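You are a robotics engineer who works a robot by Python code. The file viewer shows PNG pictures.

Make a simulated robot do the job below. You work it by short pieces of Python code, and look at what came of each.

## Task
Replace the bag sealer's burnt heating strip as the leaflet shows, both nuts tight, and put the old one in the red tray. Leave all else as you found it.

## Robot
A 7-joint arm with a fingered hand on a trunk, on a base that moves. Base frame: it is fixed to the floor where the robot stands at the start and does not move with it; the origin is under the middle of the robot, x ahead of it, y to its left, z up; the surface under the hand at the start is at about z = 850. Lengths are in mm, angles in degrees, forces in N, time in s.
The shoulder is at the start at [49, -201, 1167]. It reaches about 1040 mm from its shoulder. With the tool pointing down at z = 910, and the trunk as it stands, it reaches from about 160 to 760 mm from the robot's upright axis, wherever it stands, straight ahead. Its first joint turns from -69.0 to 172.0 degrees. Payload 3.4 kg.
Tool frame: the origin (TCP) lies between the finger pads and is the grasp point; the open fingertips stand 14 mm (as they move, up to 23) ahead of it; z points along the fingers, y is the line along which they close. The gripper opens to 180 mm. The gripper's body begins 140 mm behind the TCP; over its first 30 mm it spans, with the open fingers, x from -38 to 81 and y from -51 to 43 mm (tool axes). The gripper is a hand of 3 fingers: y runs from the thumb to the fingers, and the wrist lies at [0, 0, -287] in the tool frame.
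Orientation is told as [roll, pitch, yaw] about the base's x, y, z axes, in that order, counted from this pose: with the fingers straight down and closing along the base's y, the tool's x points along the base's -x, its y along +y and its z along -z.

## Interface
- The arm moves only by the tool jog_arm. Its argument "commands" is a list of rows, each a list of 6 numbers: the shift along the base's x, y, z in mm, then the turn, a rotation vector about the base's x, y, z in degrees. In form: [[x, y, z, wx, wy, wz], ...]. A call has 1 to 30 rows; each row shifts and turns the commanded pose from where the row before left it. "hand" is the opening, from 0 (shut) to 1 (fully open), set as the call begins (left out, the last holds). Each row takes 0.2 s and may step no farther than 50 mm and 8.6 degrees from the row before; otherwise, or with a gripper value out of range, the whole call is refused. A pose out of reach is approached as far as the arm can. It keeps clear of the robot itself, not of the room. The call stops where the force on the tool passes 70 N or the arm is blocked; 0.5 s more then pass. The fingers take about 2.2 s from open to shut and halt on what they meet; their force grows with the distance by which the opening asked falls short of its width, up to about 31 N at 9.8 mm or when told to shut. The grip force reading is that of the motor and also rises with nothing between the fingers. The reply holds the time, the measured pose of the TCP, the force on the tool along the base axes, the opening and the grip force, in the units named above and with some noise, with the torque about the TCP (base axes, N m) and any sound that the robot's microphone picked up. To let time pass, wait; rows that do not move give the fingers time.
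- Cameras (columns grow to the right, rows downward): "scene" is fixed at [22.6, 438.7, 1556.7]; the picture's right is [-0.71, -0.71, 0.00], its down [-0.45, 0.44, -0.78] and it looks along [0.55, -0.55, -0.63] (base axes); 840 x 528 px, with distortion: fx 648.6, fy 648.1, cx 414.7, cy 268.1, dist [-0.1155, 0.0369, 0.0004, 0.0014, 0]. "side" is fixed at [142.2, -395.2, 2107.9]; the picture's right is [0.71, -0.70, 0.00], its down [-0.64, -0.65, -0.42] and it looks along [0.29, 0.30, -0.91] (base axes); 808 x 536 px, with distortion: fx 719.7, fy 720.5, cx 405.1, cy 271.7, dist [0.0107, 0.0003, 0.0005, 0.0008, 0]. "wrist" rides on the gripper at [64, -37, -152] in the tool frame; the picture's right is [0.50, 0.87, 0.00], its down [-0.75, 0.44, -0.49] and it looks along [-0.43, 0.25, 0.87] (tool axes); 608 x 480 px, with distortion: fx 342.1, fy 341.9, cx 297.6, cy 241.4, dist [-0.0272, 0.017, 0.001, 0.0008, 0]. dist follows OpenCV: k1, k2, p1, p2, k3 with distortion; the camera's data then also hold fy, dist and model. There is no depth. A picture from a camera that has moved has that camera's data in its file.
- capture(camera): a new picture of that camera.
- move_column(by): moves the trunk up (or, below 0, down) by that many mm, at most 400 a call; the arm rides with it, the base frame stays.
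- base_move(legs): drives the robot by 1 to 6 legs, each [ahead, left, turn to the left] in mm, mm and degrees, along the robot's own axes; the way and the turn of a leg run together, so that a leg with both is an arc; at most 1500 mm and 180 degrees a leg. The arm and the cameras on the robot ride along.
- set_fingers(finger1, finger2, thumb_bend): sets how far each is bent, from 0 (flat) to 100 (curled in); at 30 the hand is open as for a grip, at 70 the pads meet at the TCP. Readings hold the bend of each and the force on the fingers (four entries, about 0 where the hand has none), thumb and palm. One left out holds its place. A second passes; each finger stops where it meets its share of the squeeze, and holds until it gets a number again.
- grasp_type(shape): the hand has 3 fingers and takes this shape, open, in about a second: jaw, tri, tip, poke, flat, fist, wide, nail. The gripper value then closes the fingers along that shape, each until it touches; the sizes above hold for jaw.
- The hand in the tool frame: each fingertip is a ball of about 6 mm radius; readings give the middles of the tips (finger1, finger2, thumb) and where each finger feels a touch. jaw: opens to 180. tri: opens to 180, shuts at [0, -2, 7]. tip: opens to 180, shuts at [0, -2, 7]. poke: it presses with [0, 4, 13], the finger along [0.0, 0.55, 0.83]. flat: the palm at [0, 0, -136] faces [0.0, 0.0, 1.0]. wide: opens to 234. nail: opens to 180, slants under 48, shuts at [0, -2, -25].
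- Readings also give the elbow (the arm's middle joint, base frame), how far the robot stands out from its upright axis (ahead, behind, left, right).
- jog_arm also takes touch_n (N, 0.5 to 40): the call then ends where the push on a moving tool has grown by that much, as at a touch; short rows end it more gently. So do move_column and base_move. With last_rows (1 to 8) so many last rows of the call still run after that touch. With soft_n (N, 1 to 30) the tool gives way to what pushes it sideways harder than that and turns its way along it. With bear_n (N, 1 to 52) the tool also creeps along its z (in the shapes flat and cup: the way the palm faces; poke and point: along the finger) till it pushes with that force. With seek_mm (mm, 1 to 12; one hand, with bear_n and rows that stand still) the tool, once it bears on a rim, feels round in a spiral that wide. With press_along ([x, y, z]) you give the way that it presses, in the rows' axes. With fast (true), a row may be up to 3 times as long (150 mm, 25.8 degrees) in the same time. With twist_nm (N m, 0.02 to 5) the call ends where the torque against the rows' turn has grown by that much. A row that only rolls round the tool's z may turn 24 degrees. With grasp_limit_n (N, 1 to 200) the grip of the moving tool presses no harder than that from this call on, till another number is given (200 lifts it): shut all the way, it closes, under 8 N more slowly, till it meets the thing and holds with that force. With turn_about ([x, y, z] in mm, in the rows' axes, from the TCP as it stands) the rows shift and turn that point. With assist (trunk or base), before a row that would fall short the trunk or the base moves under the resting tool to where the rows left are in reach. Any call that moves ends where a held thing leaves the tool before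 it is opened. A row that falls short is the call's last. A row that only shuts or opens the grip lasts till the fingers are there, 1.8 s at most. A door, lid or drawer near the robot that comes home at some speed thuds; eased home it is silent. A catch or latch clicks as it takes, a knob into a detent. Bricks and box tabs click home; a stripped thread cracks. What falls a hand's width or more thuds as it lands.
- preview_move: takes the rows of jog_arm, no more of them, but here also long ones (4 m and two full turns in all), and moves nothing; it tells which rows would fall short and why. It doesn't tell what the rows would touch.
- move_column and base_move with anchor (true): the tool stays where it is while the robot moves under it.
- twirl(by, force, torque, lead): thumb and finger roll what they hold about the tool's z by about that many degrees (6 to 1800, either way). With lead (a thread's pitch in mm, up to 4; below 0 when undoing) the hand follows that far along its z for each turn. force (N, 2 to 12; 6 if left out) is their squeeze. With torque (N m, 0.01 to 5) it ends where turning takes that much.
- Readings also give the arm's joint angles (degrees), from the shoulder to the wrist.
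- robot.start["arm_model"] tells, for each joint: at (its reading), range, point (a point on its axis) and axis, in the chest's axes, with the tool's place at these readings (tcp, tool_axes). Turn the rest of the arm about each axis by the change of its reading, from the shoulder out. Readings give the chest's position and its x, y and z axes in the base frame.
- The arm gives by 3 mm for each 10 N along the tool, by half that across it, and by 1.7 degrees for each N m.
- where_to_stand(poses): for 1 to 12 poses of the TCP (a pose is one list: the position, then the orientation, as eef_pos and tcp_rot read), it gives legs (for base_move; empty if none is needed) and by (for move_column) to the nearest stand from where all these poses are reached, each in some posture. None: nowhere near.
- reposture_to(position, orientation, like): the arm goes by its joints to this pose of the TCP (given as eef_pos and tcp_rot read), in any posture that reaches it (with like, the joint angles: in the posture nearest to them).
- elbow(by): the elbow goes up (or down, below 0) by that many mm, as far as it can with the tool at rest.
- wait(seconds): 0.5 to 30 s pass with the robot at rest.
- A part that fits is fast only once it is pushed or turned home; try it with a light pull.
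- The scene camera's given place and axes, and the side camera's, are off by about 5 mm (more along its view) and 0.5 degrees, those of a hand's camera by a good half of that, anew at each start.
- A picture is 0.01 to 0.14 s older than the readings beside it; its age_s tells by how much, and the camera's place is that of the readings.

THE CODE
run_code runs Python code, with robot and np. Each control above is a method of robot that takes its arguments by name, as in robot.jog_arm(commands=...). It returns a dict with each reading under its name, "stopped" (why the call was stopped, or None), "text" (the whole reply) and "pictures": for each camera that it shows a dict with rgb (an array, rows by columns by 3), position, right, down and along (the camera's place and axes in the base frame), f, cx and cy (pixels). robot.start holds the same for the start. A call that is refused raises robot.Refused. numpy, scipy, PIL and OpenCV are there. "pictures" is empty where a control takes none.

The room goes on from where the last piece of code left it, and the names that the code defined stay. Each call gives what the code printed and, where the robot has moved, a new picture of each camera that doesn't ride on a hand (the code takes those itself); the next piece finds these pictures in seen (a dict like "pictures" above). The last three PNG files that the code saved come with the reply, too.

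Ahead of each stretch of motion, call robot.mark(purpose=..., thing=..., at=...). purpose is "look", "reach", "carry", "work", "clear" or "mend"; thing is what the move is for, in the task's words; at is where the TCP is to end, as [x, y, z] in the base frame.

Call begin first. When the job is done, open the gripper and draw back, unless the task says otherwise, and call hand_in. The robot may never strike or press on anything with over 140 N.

Request:
begin()

```text
The code runs in /workdir/runs/start0.
time_s: 0.0
eef_pos: [566.3, 66.3, 1037.7]
tcp_rot: [0.1, 0.0, 0.0]
force: [-0.2, -0.3, 0.3]
ft_torque: [0.01, -0.02, 0.01]
width: 180.2
gripper_force: 0.1
shape: jaw
bend: [30.0, 30.0, 30.0]
finger forces: [0.0, 0.0, 0.0, 0.0, 0.0, 0.0]
fingertips: [[83.6, 48.1, 7.3], [-82.6, 47.7, 7.1], [-0.1, -96.5, 6.4]]
joint angles: [94.8, 10.3, -64.6, 94.7, 91.2, -115.3, -5.5]
elbow: [434.1, -242.1, 1175.3]
trunk travel left (down, up): [-275.0, 267.0]
robot x, y, heading: [0.4, 2.1, -0.1]
stands out: [659.0, 256.0, 238.0, 316.0]
chest position: [34.4, -2.0, 1168.5]
chest axes: [[0.995, 0.0002, -0.0997], [0.0, 1.0, 0.0021], [0.0997, -0.002, 0.995]]
at 0 s; pictures: scene, side
```

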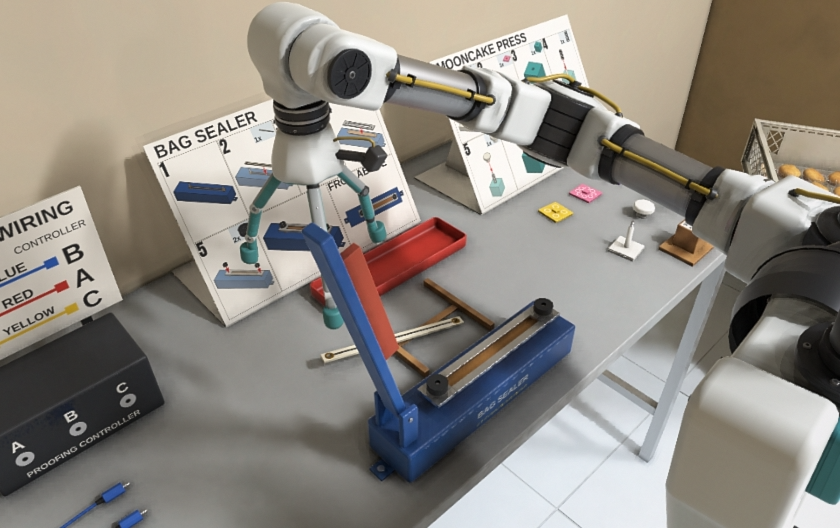

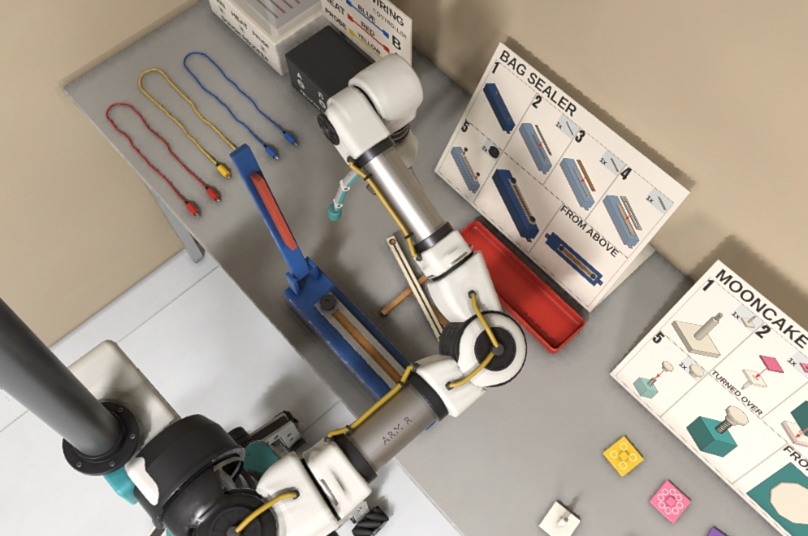

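```python
import numpy as np, cv2, json
from PIL import Image
print(robot.start.keys())
print(robot.start['arm_model'])
P0 = robot.start['pictures']
for k,v in P0.items():
    print(k, {a:b for a,b in v.items() if a!='rgb'})
def crop(p, box, s, name):
    im = p['rgb'] if isinstance(p,dict) else p
    x0,y0,x1,y1 = box
    c = im[y0:y1,x0:x1]
    c = cv2.resize(np.ascontiguousarray(c),None,fx=s,fy=s,interpolation=cv2.INTER_CUBIC)
    Image.fromarray(c).save(name)
crop(P0['side'],(420,30,700,320),4,'a.png')
crop(P0['scene'],(290,200,600,500),4,'b.png')
w = robot.capture(camera='wrist')
print(w.keys())
pw = w['pictures']['wrist']
print({a:b for a,b in pw.items() if a!='rgb'})
crop(pw,(0,0,608,480),2,'c.png')
```

```text
dict_keys(['stopped', 'text', 'time_s', 'eef_pos', 'tcp_rot', 'force', 'ft_torque', 'width', 'gripper_force', 'shape', 'bend', 'finger forces', 'fingertips', 'joint angles', 'elbow', 'trunk travel left (down, up)', 'robot x, y, heading', 'stands out', 'chest position', 'chest axes', 'pictures', 'arm_model'])
{'at': [94.79, 10.3, -64.6, 94.68, 91.25, -115.3, -5.54], 'range': [[-66.0, 170.0], [-23.0, 147.0], [-147.0, 147.0], [2.0, 144.0], [-164.0, 164.0], [-115.0, 115.0], [-172.0, 172.0]], 'point': [[15.3, -123.7, 0.5], [15.3, -198.6, 0.7], [128.4, -219.2, 10.7], [396.4, -238.8, 48.1], [433.0, -139.8, 101.0], [509.1, 71.5, 211.9], [514.8, 71.3, 157.2]], 'axis': [[-0.0002, -1.0, 0.002], [0.0875, -0.0021, -0.9962], [0.9801, -0.1788, 0.0865], [-0.1555, -0.4202, 0.894], [0.0432, 0.9013, 0.4311], [0.99, -0.0965, 0.1025], [0.1027, -0.0032, -0.9947]], 'slides': [False, False, False, False, False, False, False], 'tcp': [538.6, 70.6, -73.8], 'tool_axes': [[-0.9947, 0.0, -0.1027], [0.0003, 1.0, -0.0032], [0.1027, -0.0032, -0.9947]]}
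scene {'position': array([  22.6,  438.7, 1556.7]), 'right': array([-0.7058, -0.7084,  0.    ]), 'down': array([-0.4453,  0.4437, -0.7777]), 'along': array([ 0.551 , -0.5489, -0.6286]), 'f': 648.6, 'cx': 414.7, 'cy': 268.1, 'fy': 648.1, 'dist': array([-0.1155,  0.0369,  0.0004,  0.0014,  0.    ]), 'model': 'radial', 'age_s': 0.029}
wrist {'position': array([ 503.1,   28.5, 1191.5]), 'right': array([-0.5   ,  0.866 ,  0.0014]), 'down': array([0.7536, 0.4344, 0.4934]), 'along': array([ 0.4268,  0.2477, -0.8697]), 'f': 342.1, 'cx': 297.6, 'cy': 241.4, 'fy': 341.9, 'dist': array([-0.0272,  0.017 ,  0.001 ,  0.0008,  0.    ]), 'model': 'radial', 'age_s': 0.026}
side {'position': array([ 142.2, -395.2, 2107.9]), 'right': array([ 0.71  , -0.7042,  0.    ]), 'down': array([-0.64  , -0.6453, -0.4172]), 'along': array([ 0.2938,  0.2962, -0.9088]), 'f': 719.7, 'cx': 405.1, 'cy': 271.7, 'fy': 720.5, 'dist': array([0.0107, 0.0003, 0.0005, 0.0008, 0.    ]), 'model': 'radial', 'age_s': 0.024}
dict_keys(['stopped', 'text', 'taken', 'pictures'])
{'position': array([ 503.1,   28.5, 1191.5]), 'right': array([-0.5   ,  0.866 ,  0.0014]), 'down': array([0.7536, 0.4344, 0.4934]), 'along': array([ 0.4268,  0.2477, -0.8697]), 'f': 342.1, 'cx': 297.6, 'cy': 241.4, 'fy': 341.9, 'dist': array([-0.0272,  0.017 ,  0.001 ,  0.0008,  0.    ]), 'model': 'radial', 'age_s': 0.026}
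at 0 s; pictures: a.png, b.png, c.png
```

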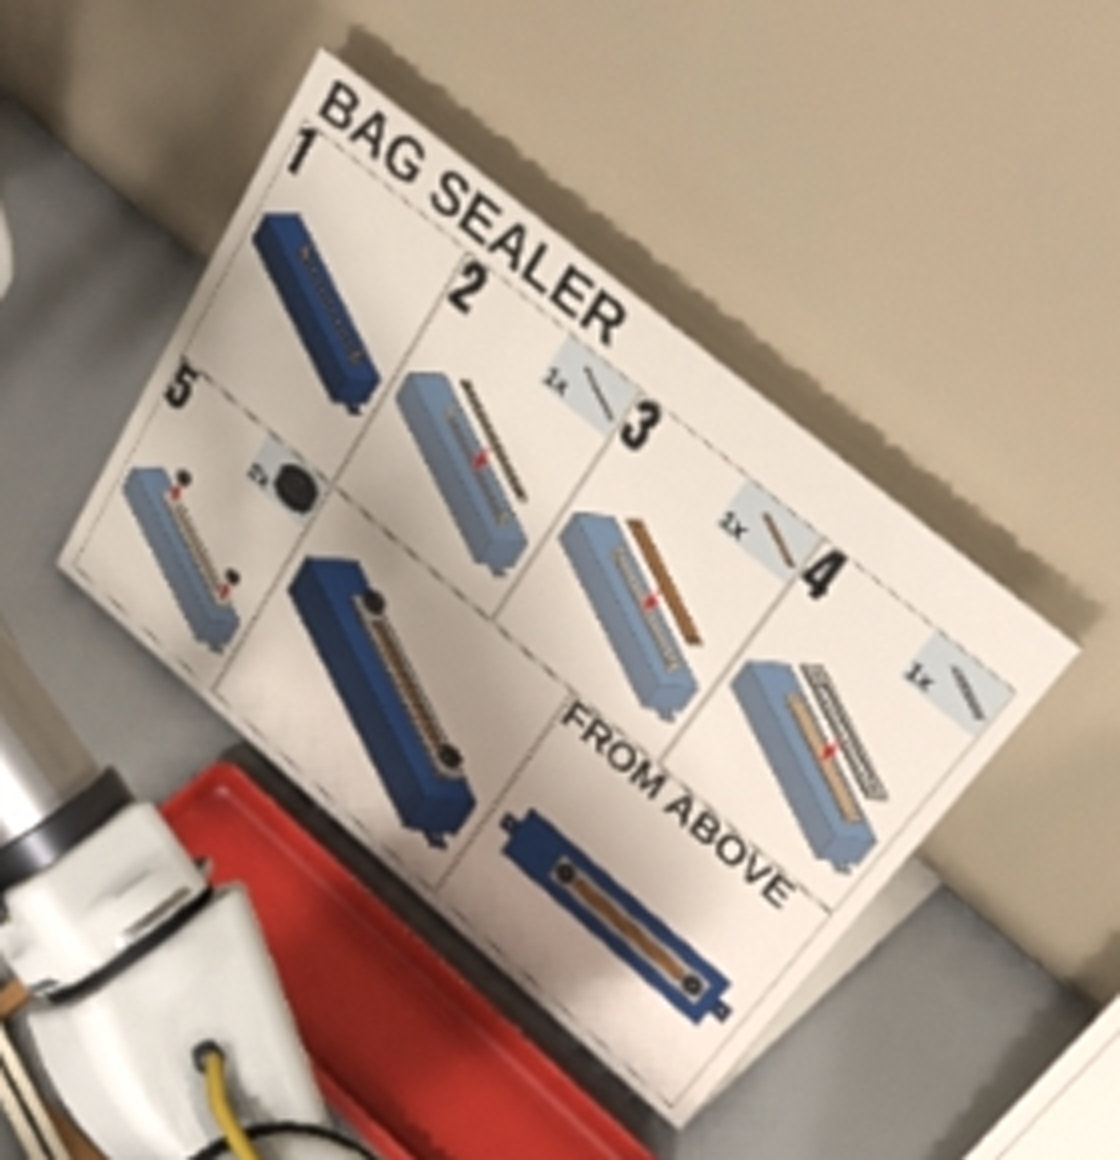

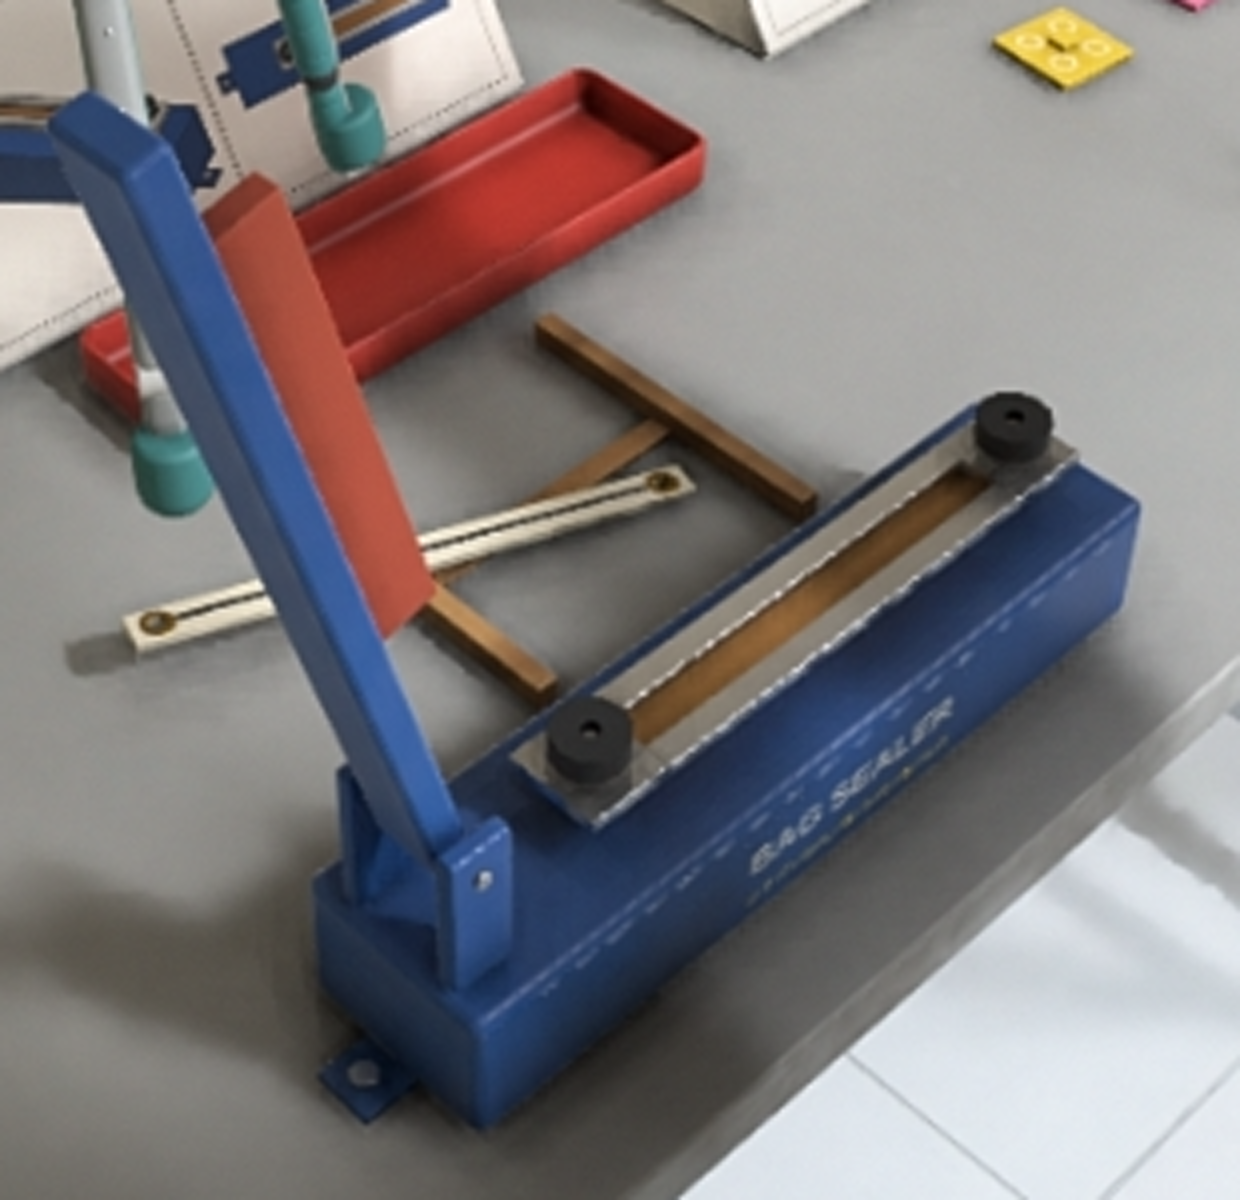

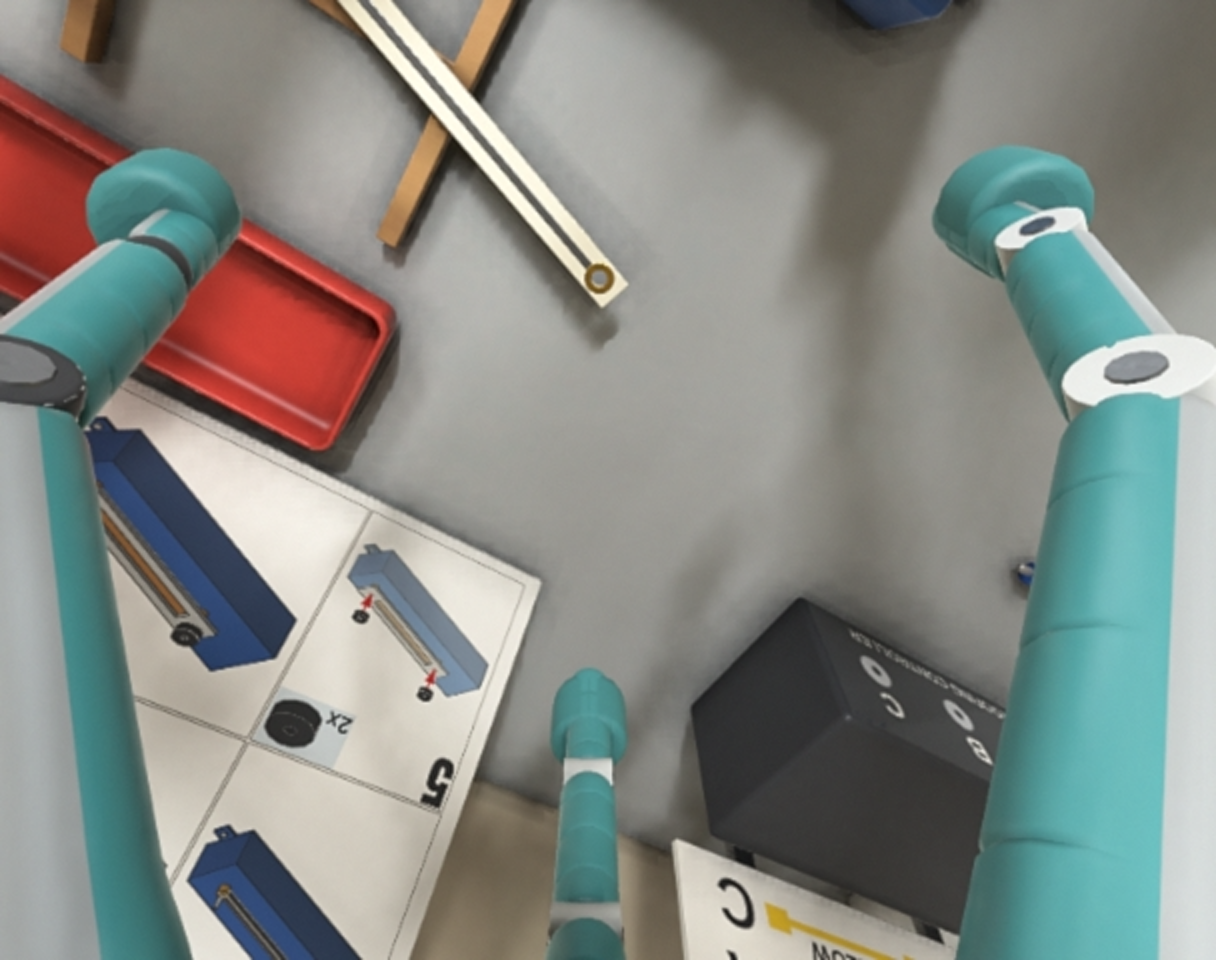

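```python
from scipy.spatial.transform import Rotation as Rot
def cap(cam, n=1):
    ps=[robot.capture(camera=cam)['pictures'][cam] for _ in range(n)]
    p=dict(ps[-1]); 
    p['rgb']=np.clip(np.mean([q['rgb'].astype(float) for q in ps],0)+0.5,0,255).astype(np.uint8)
    for k in ['position','right','down','along']:
        p[k]=np.mean([q[k] for q in ps],0)
    return p
def Kd(p): return np.array([[p['f'],0,p['cx']],[0,p['fy'],p['cy']],[0,0,1.]]), np.array(p['dist'],float)
def Rc(p):
    M=np.array([p['right'],p['down'],p['along']],float)
    u,s,vt=np.linalg.svd(M); return u@vt
def ray(p,uv):
    K,d=Kd(p)
    x=cv2.undistortPointsIter(np.array([[uv]],float),K,d,None,None,(cv2.TERM_CRITERIA_COUNT|cv2.TERM_CRITERIA_EPS,50,1e-9))[0,0]
    r=Rc(p).T@np.array([x[0],x[1],1.]); return np.array(p['position'],float), r/np.linalg.norm(r)
def onz(p,uv,z):
    o,r=ray(p,uv); return o+r*(z-o[2])/r[2]
def proj(p,X):
    K,d=Kd(p); X=np.atleast_2d(np.array(X,float))
    Xc=(X-np.array(p['position']))@Rc(p).T
    return cv2.projectPoints(Xc,np.zeros(3),np.zeros(3),K,d)[0][:,0,:]
def tri(obs):
    A=np.zeros((3,3));b=np.zeros(3);rs=[]
    for p,uv in obs:
        o,r=ray(p,uv);M=np.eye(3)-np.outer(r,r);A+=M;b+=M@o;rs.append((o,M))
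    X=np.linalg.solve(A,b)
    return X,[round(float(np.linalg.norm(M@(X-o))),2) for o,M in rs]
def zoom(p,box,s,name,pts=None,grid=10,gamma=1.0):
    im=p['rgb'] if isinstance(p,dict) else p
    x0,y0,x1,y1=[int(v) for v in box]
    x0=max(x0,0);y0=max(y0,0);x1=min(x1,im.shape[1]);y1=min(y1,im.shape[0])
    c=np.ascontiguousarray(im[y0:y1,x0:x1])
    if gamma!=1: c=(255*(c/255.)**gamma).astype(np.uint8)
    c=cv2.resize(c,None,fx=s,fy=s,interpolation=cv2.INTER_CUBIC)
    f=lambda u,v:(int(round((u-x0+.5)*s-.5)),int(round((v-y0+.5)*s-.5)))
    if grid:
        for u in range((x0//grid+1)*grid,x1,grid):
            a=f(u,y0)[0]; cv2.line(c,(a,0),(a,8),(255,255,0),1); cv2.putText(c,str(u),(a-12,20),0,0.38,(255,255,0),1)
        for v in range((y0//grid+1)*grid,y1,grid):
            a=f(x0,v)[1]; cv2.line(c,(0,a),(8,a),(255,255,0),1); cv2.putText(c,str(v),(10,a+4),0,0.38,(255,255,0),1)
    if pts is not None:
        for u,v in pts: cv2.drawMarker(c,f(u,v),(0,255,0),cv2.MARKER_CROSS,9,1)
    if name: Image.fromarray(c).save(name)
    return c
np.set_printoptions(precision=2,suppress=True,linewidth=150)
S0=cap('scene',8); D0=cap('side',8); W0=cap('wrist',8)
zoom(S0,(410,280,580,420),7,'a.png')
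zoom(D0,(270,220,470,440),5,'b.png')
zoom(S0,(300,260,510,390),6,'c.png')
```

```text
at 0 s; pictures: a.png, b.png, c.png
```

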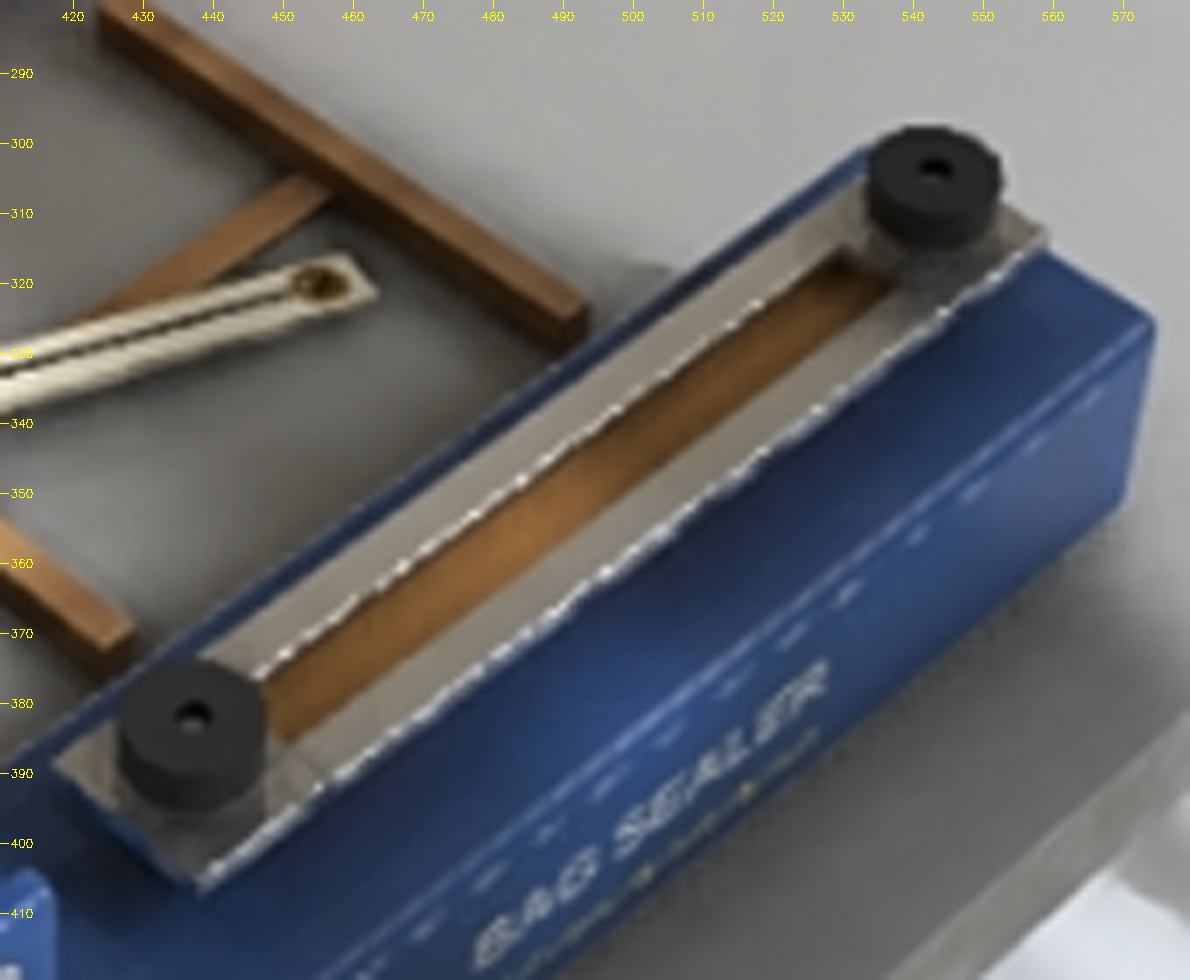

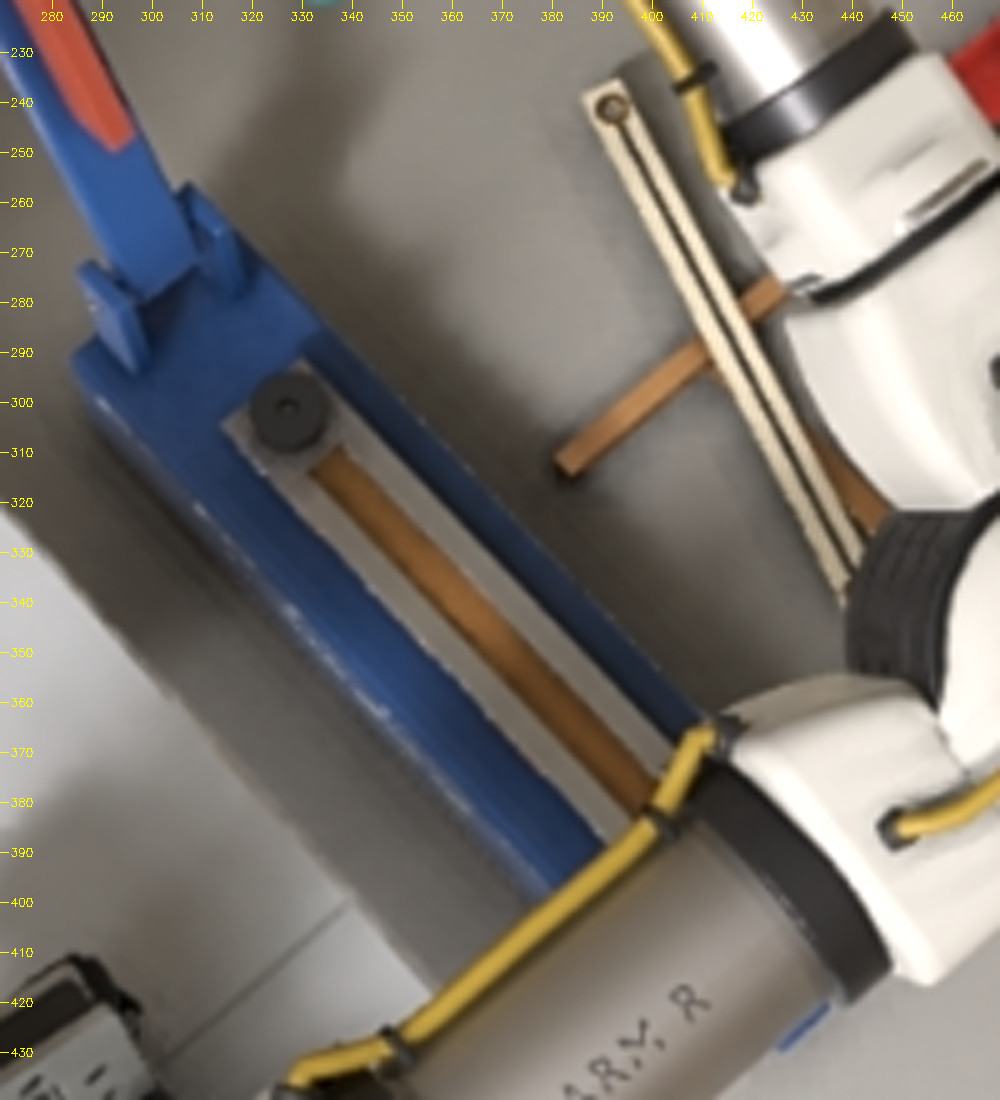

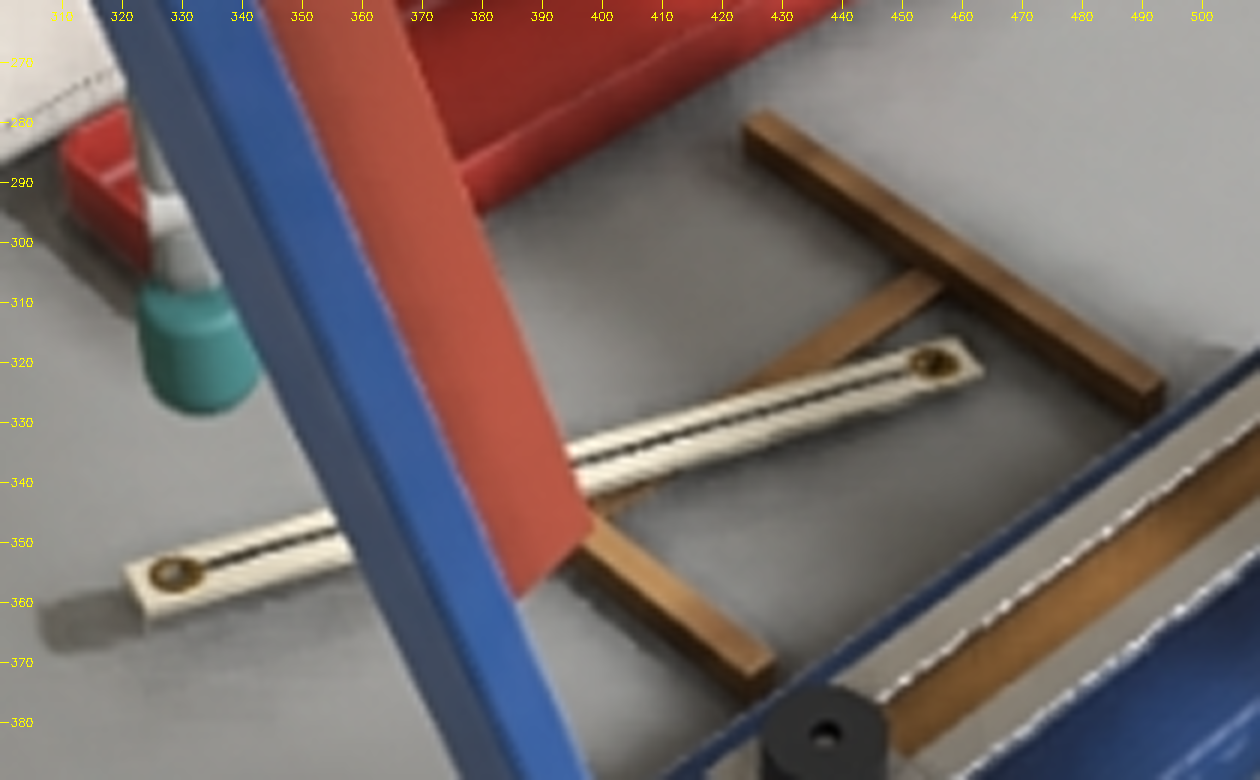

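```python
zoom(W0,(130,0,330,170),6,'a.png')
# rectify leaflet from side picture
src=np.float32([[500.3,41.5],[690.3,192.5],[590,312.5],[434.3,172]])
Wd,Hd=1400,1000
M=cv2.getPerspectiveTransform(src,np.float32([[0,0],[Wd,0],[Wd,Hd],[0,Hd]]))
Image.fromarray(cv2.warpPerspective(D0['rgb'],M,(Wd,Hd),flags=cv2.INTER_CUBIC)).save('b.png')
zoom(W0,(30,180,280,480),4,'c.png')
print('nutA',tri([(S0,(437,381.7)),(D0,(327.2,300.7))]))
print('eye',tri([(S0,(328.7,355.2)),(D0,(392,241.2)),(W0,(299.3,138.7))]))
print('eye',tri([(S0,(328.7,355.2)),(D0,(392,241.2))]))
print('eye',tri([(S0,(328.7,355.2)),(W0,(299.3,138.7))]))
print('frame c',tri([(S0,(417,388.5)),(D0,(329.5,291.5))]))
print('frame c',tri([(S0,(438.5,406.5)),(D0,(314,304.5))]))
print('rail end',tri([(S0,(426.5,370.7)),(D0,(382.5,313))]))
```

```text
nutA (array([382.79,  41.06, 942.16]), [0.2, 0.2])
eye (array([567.14,  69.25, 873.01]), [1.72, 2.17, 3.65])
eye (array([568.62,  70.75, 872.59]), [0.49, 0.49])
eye (array([567.12,  68.37, 870.9 ]), [2.56, 2.56])
frame c (array([401.17,  57.19, 926.99]), [0.27, 0.27])
frame c (array([364.19,  58.13, 925.45]), [0.81, 0.81])
rail end (array([457.02, -18.06, 857.63]), [0.07, 0.07])
at 0 s; pictures: a.png, b.png, c.png
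```

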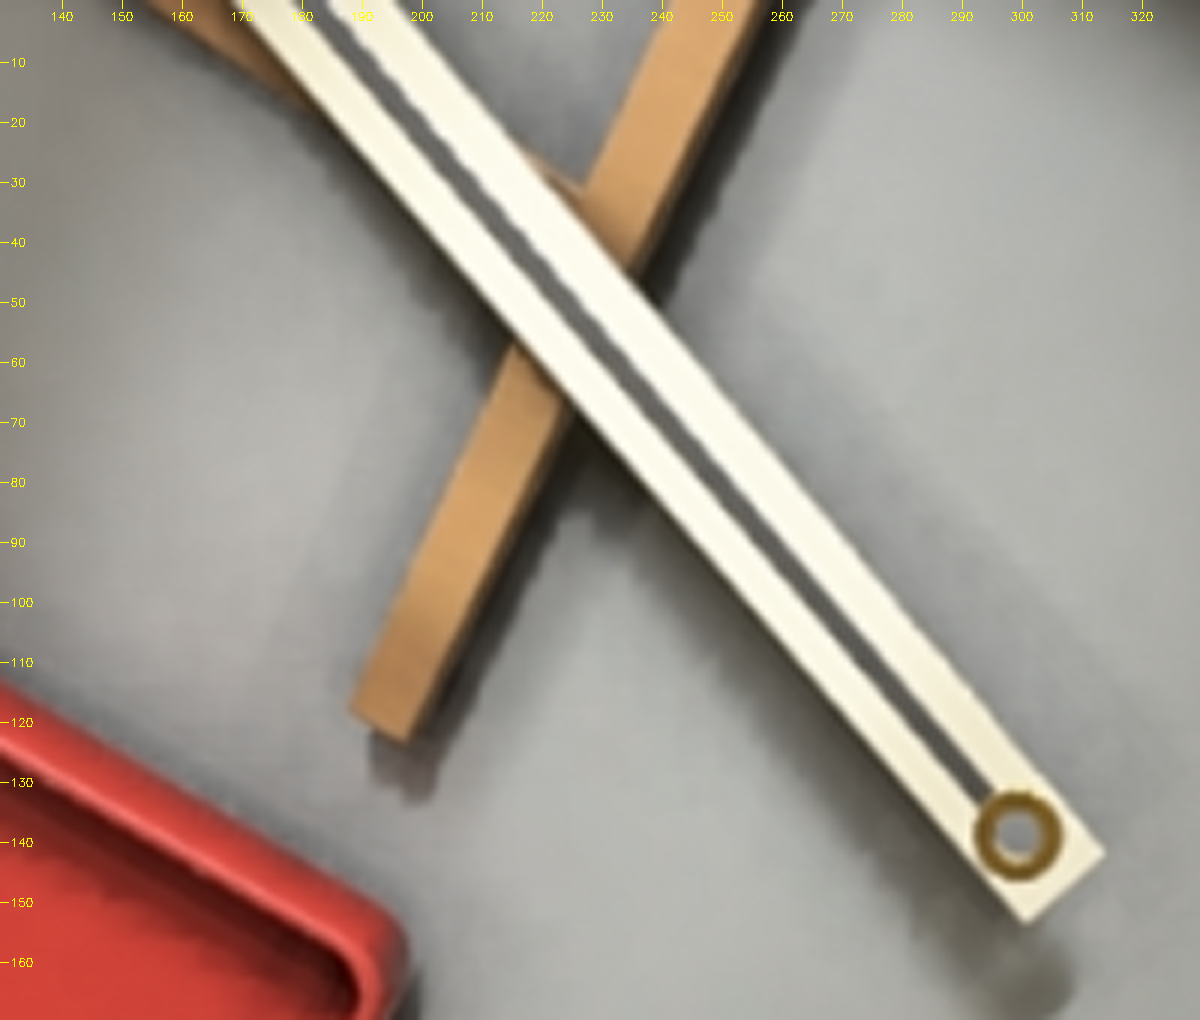

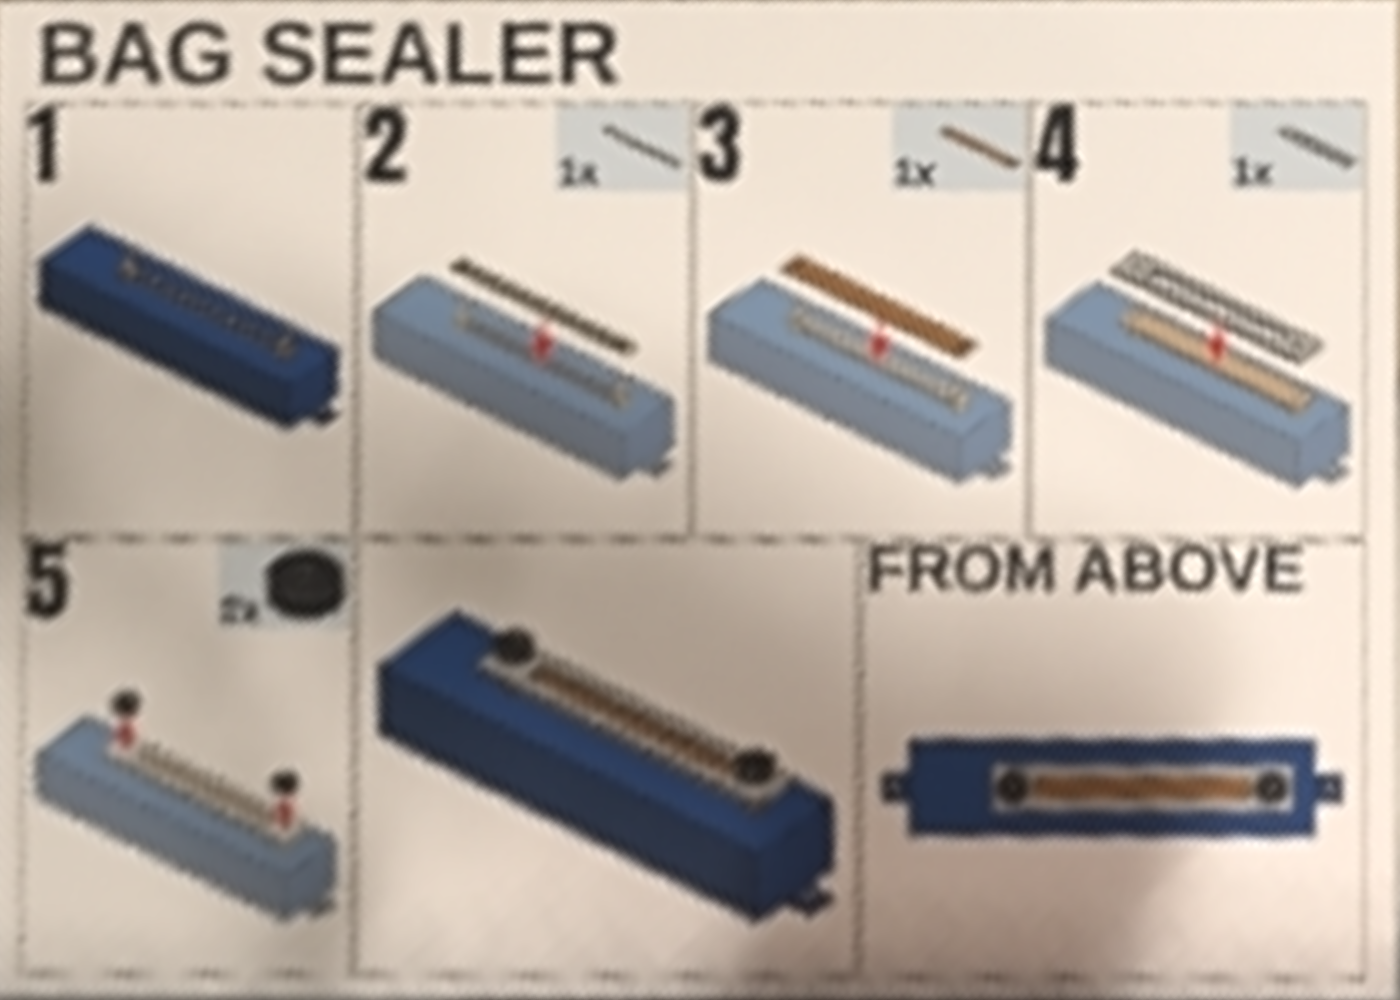

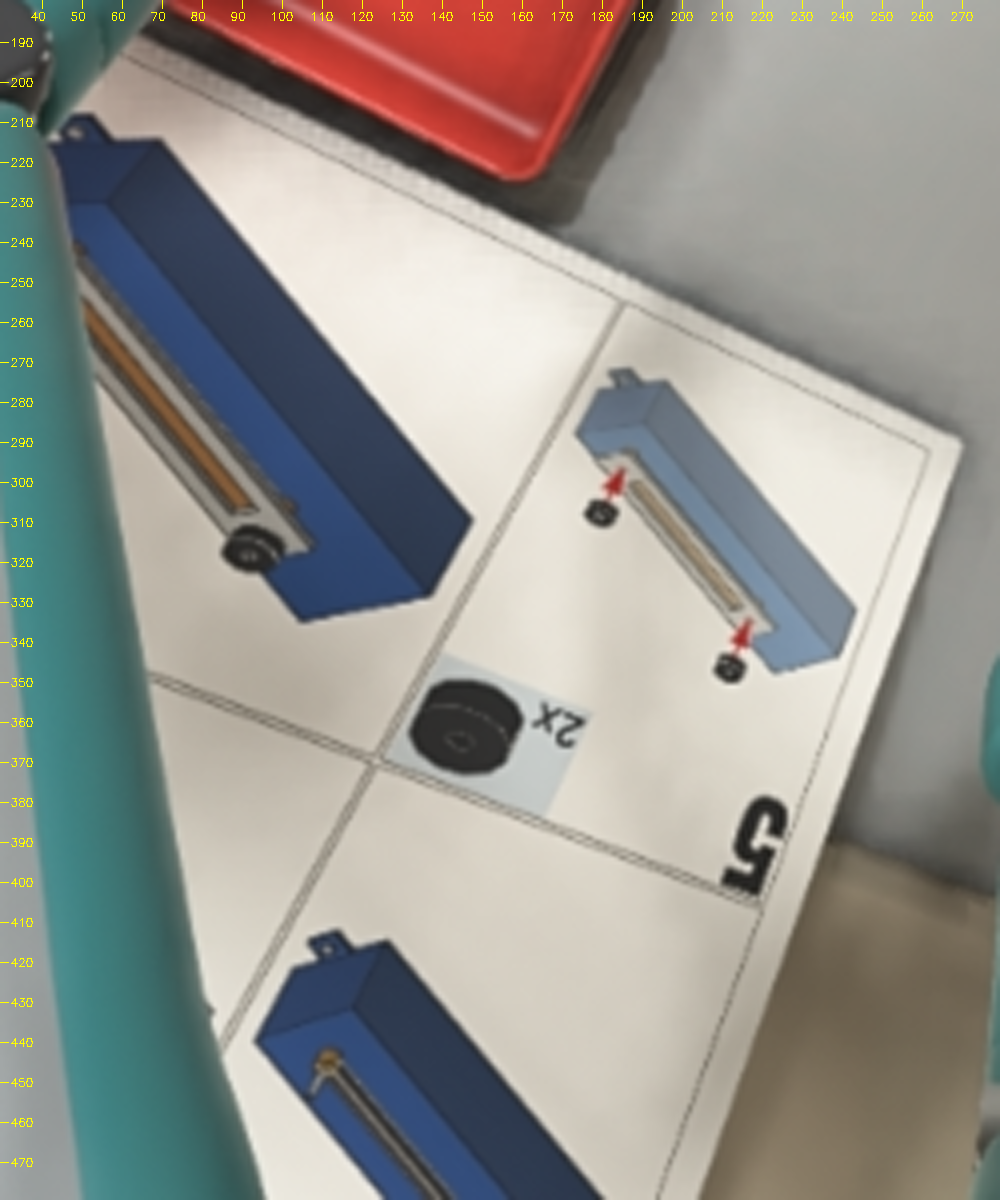

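```python
print('nutB',onz(S0,(543,303.7),942.2))
print('nutA dia',np.linalg.norm(onz(S0,(426.2,383),942)-onz(S0,(447.8,382),942)))
for uv in [(417,388.5),(438.5,406.5),(559,313)]: print('frame',onz(S0,uv,926.2))
for uv in [(426,279.8),(491,324),(426.5,370.7),(455,305)]: print('rail',onz(S0,uv,858))
print('rail far end W',onz(W0,(193,120),858))
for z in (850,853,856): print('eye2',onz(S0,(455.2,320.2),z), np.linalg.norm(onz(S0,(455.2,320.2),z)-np.array([568.6,70.75,872.6])))
print('lever top',tri([(S0,(318,229)),(D0,(240,150))]))
zoom(S0,(290,200,480,340),6,'a.png')
zoom(D0,(440,200,610,370),6,'b.png')
zoom(D0,(210,130,340,310),6,'c.png')
```

```text
nutB [ 376.05 -169.96  942.2 ]
nutA dia 26.89771910778728
frame [401.94  56.75 926.2 ]
frame [362.93  58.47 926.2 ]
frame [ 356.98 -185.94  926.2 ]
rail [ 599.51 -162.79  858.  ]
rail [ 453.68 -157.8   858.  ]
rail [456.86 -17.81 858.  ]
rail [ 522.78 -150.71  858.  ]
rail far end W [602.27 -27.02 858.  ]
eye2 [ 504.2  -131.28  850.  ] 213.24743657403246
eye2 [ 502.16 -128.86  853.  ] 211.29019283028236
eye2 [ 500.11 -126.44  856.  ] 209.40556466528793
lever top (array([ 387.99,  187.57, 1245.82]), [0.02, 0.02])
at 0 s; pictures: a.png, b.png, c.png
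```

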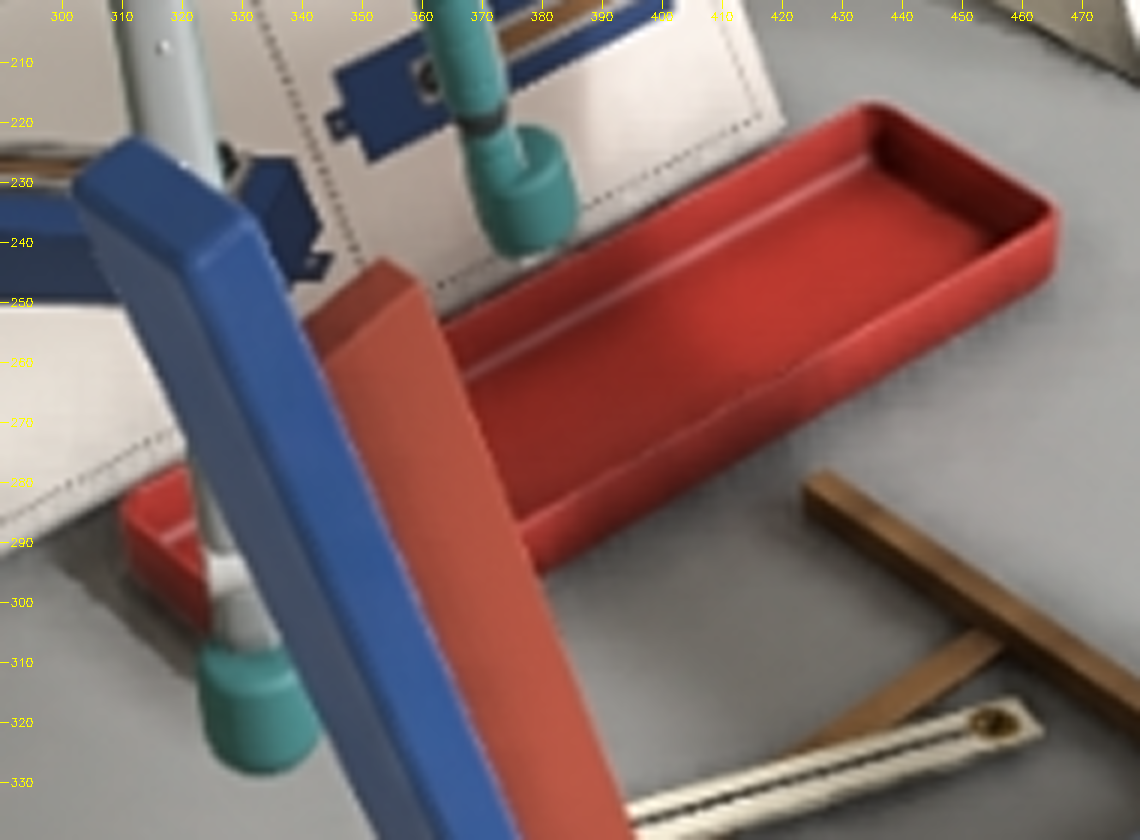

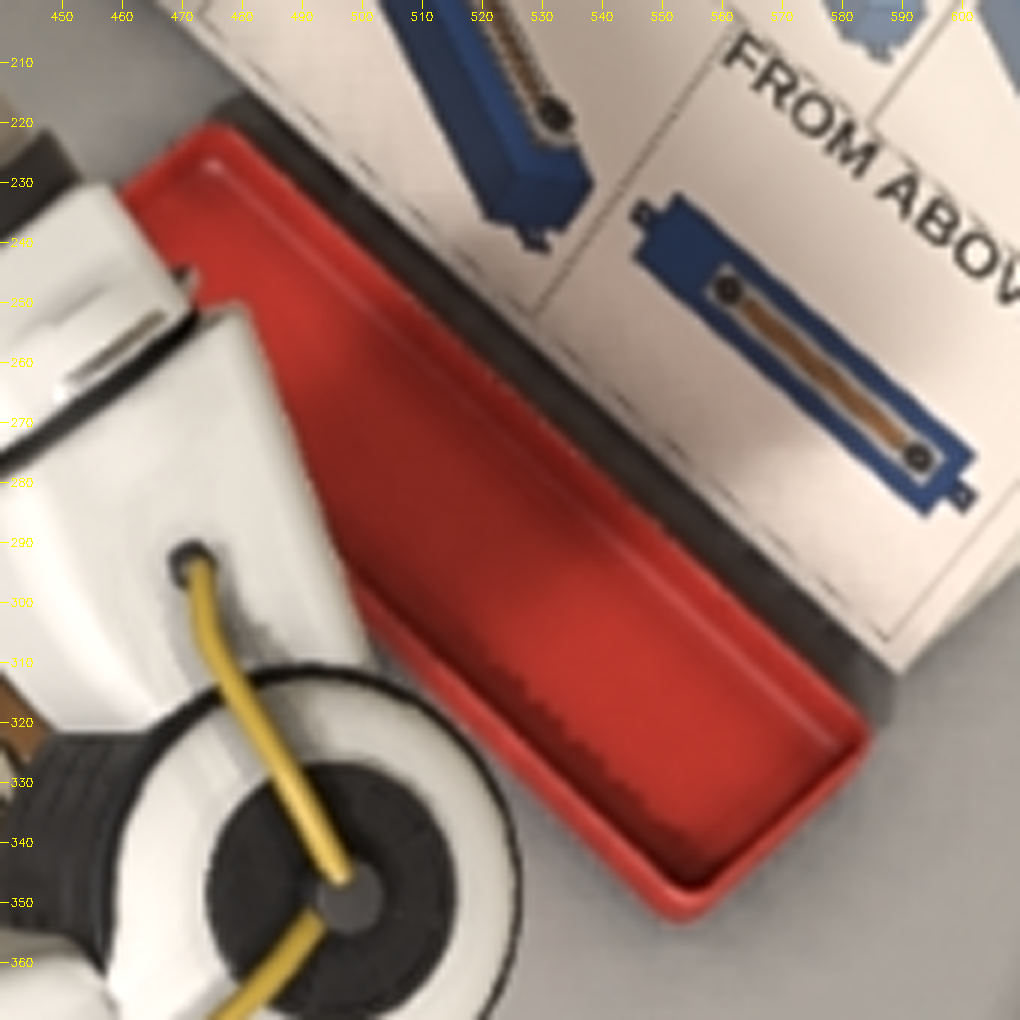

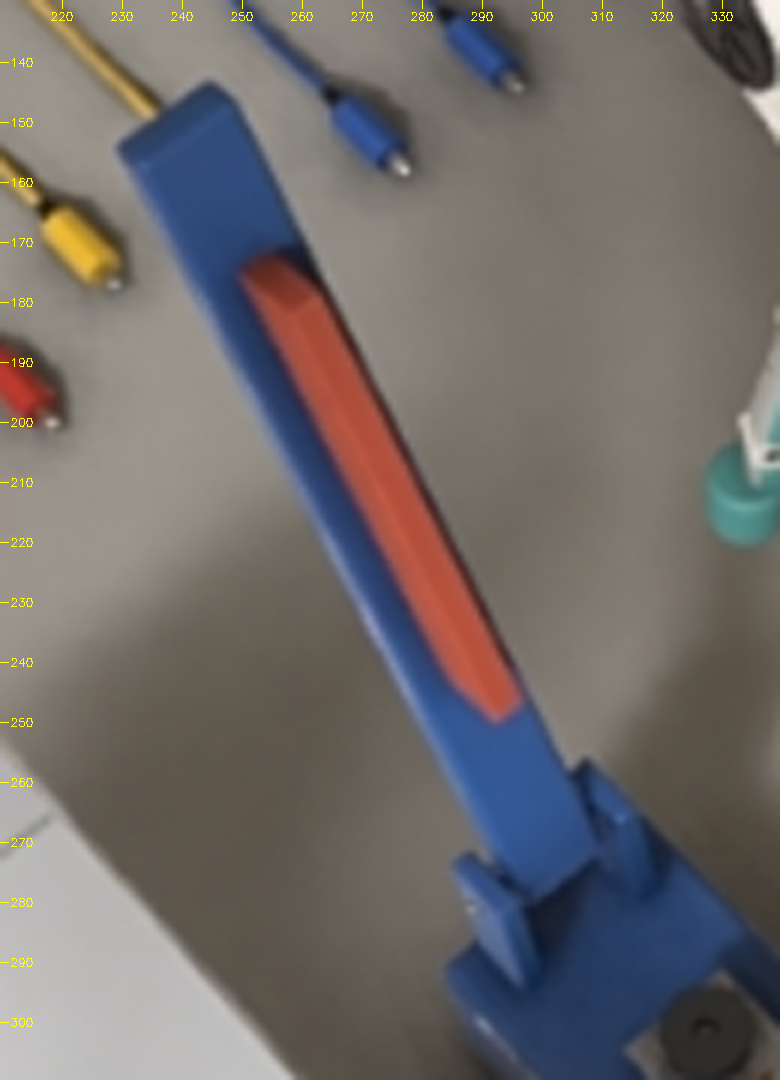

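```python
print('tray far right',tri([(S0,(434.5,217)),(D0,(584.5,323))]))
print('tray near right',tri([(S0,(466,235)),(D0,(553.5,352.5))]))
print('tray far left',tri([(S0,(309.5,284.5)),(D0,(475.5,220.5))]), onz(W0,(160,224),872), onz(W0,(197,156),872))
print('pad top',tri([(S0,(360,247.5)),(D0,(258.5,181))]))
print('pad bot',tri([(S0,(398,347)),(D0,(292.5,250))]))
print('hinge',tri([(S0,(410.5,420)),(D0,(288.2,281))]))
print('lever top',tri([(S0,(331,235.5)),(D0,(230,155))]))
print('leaflet top', tri([(S0,(143.5,146.5)),(D0,(500.3,41.5))]))
print('leaflet bot', tri([(S0,(226,326)),(D0,(434.3,172))]), tri([(S0,(420.5,220.5)),(D0,(590,312))]))
print('body corner', onz(S0,(574.5,325.5),912),onz(S0,(570,351),850))
print('body corner', tri([(S0,(409,454)),(D0,(284,291.5))]))
print(robot.start['text'])
help(robot.jog_arm)
print([a for a in dir(robot) if not a.startswith('_')])
```

```text
tray far right (array([ 705.01, -295.42,  868.96]), [1.68, 1.68])
tray near right (array([ 621.89, -291.88,  871.24]), [3.01, 3.01])
tray far left (array([718.43, -10.  , 867.79]), [0.25, 0.25]) [713.66 -15.98 872.  ] [626.94  -9.2  872.  ]
pad top (array([ 382.13,  150.11, 1210.35]), [0.95, 0.95])
pad bot (array([ 380.65,  106.57, 1052.58]), [0.66, 0.66])
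hinge (array([357.  , 112.48, 954.14]), [0.01, 0.01])
lever top (array([ 370.91,  188.24, 1248.88]), [0.85, 0.85])
leaflet top (array([ 902.57,  130.34, 1109.51]), [1.32, 1.32])
leaflet bot (array([751.59, 133.78, 847.2 ]), [0.39, 0.39]) (array([ 736.17, -287.89,  850.37]), [0.07, 0.07])
body corner [ 333.14 -194.07  912.  ] [ 336.13 -203.75  850.  ]
body corner (array([347.67, 123.33, 906.87]), [0.97, 0.97])
time_s: 0.0
eef_pos: [566.3, 66.3, 1037.7]
tcp_rot: [0.1, 0.0, 0.0]
force: [-0.2, -0.3, 0.3]
ft_torque: [0.01, -0.02, 0.01]
width: 180.2
gripper_force: 0.1
shape: jaw
bend: [30.0, 30.0, 30.0]
finger forces: [0.0, 0.0, 0.0, 0.0, 0.0, 0.0]
fingertips: [[83.6, 48.1, 7.3], [-82.6, 47.7, 7.1], [-0.1, -96.5, 6.4]]
joint angles: [94.8, 10.3, -64.6, 94.7, 91.2, -115.3, -5.5]
elbow: [434.1, -242.1, 1175.3]
trunk travel left (down, up): [-275.0, 267.0]
robot x, y, heading: [0.4, 2.1, -0.1]
stands out: [659.0, 256.0, 238.0, 316.0]
chest position: [34.4, -2.0, 1168.5]
chest axes: [[0.995, 0.0002, -0.0997], [0.0, 1.0, 0.0021], [0.0997, -0.002, 0.995]]
Help on function call in module __main__:

call(**given)

['Refused', 'start']
at 0 s; pictures: none, as the robot has not moved
```

```python
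R0=np.array([[-1,0,0],[0,1,0],[0,0,-1.]])
def Rtool(rpy): return Rot.from_euler('xyz',rpy,degrees=True).as_matrix()@R0
st=robot.start
p0=np.array(st['eef_pos'])
def prev(path,p=None,yaw0=0):
    p=p0.copy() if p is None else np.array(p,float); y=yaw0; rows=[]
    for q in path:
        rows.append([*(np.array(q[:3])-p).tolist(),0,0,q[3]-y]); p=np.array(q[:3],float); y=q[3]
    r=robot.preview_move(commands=rows); print(r['text']); return r
r=prev([(470,-100,1030,60),(376,-170,1000,88),(376,-170,940,88),(376,-170,990,88),(383,41,990,88),(383,41,940,88),(383,41,990,88),(380,-65,990,88),(380,-65,920,88),(380,-65,990,88),(480,-90,990,88),(480,-90,865,88),(668,-150,950,88),(668,-150,865,88)])
print(r.keys())
print(robot.where_to_stand(poses=[[376,-170,940,0,0,88],[383,41,940,0,0,88],[383,41,1000,0,0,88],[668,-150,865,0,0,88],[535,-30,865,0,0,72],[376,-170,1020,0,0,88]])['text'])
```

```text
would fall short: row 3 (row 3: joint 1, 3, 4 at its end (1 is at the shoulder); short by 38.0 mm and 0.0 degrees; another posture of the arm reaches the last pose; with assist the robot looks for a place from which the rows are in reach)
fingertips at the last pose, as now bent (base frame): [[616.0, -230.0, 860.0], [622.0, -64.0, 860.0], [763.0, -152.0, 860.0]]
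dict_keys(['stopped', 'text', 'would fall short', 'fingertips at the last pose, as now bent (base frame)', 'pictures'])
legs: []
by: -100.0
at 0 s; pictures: scene, side
```

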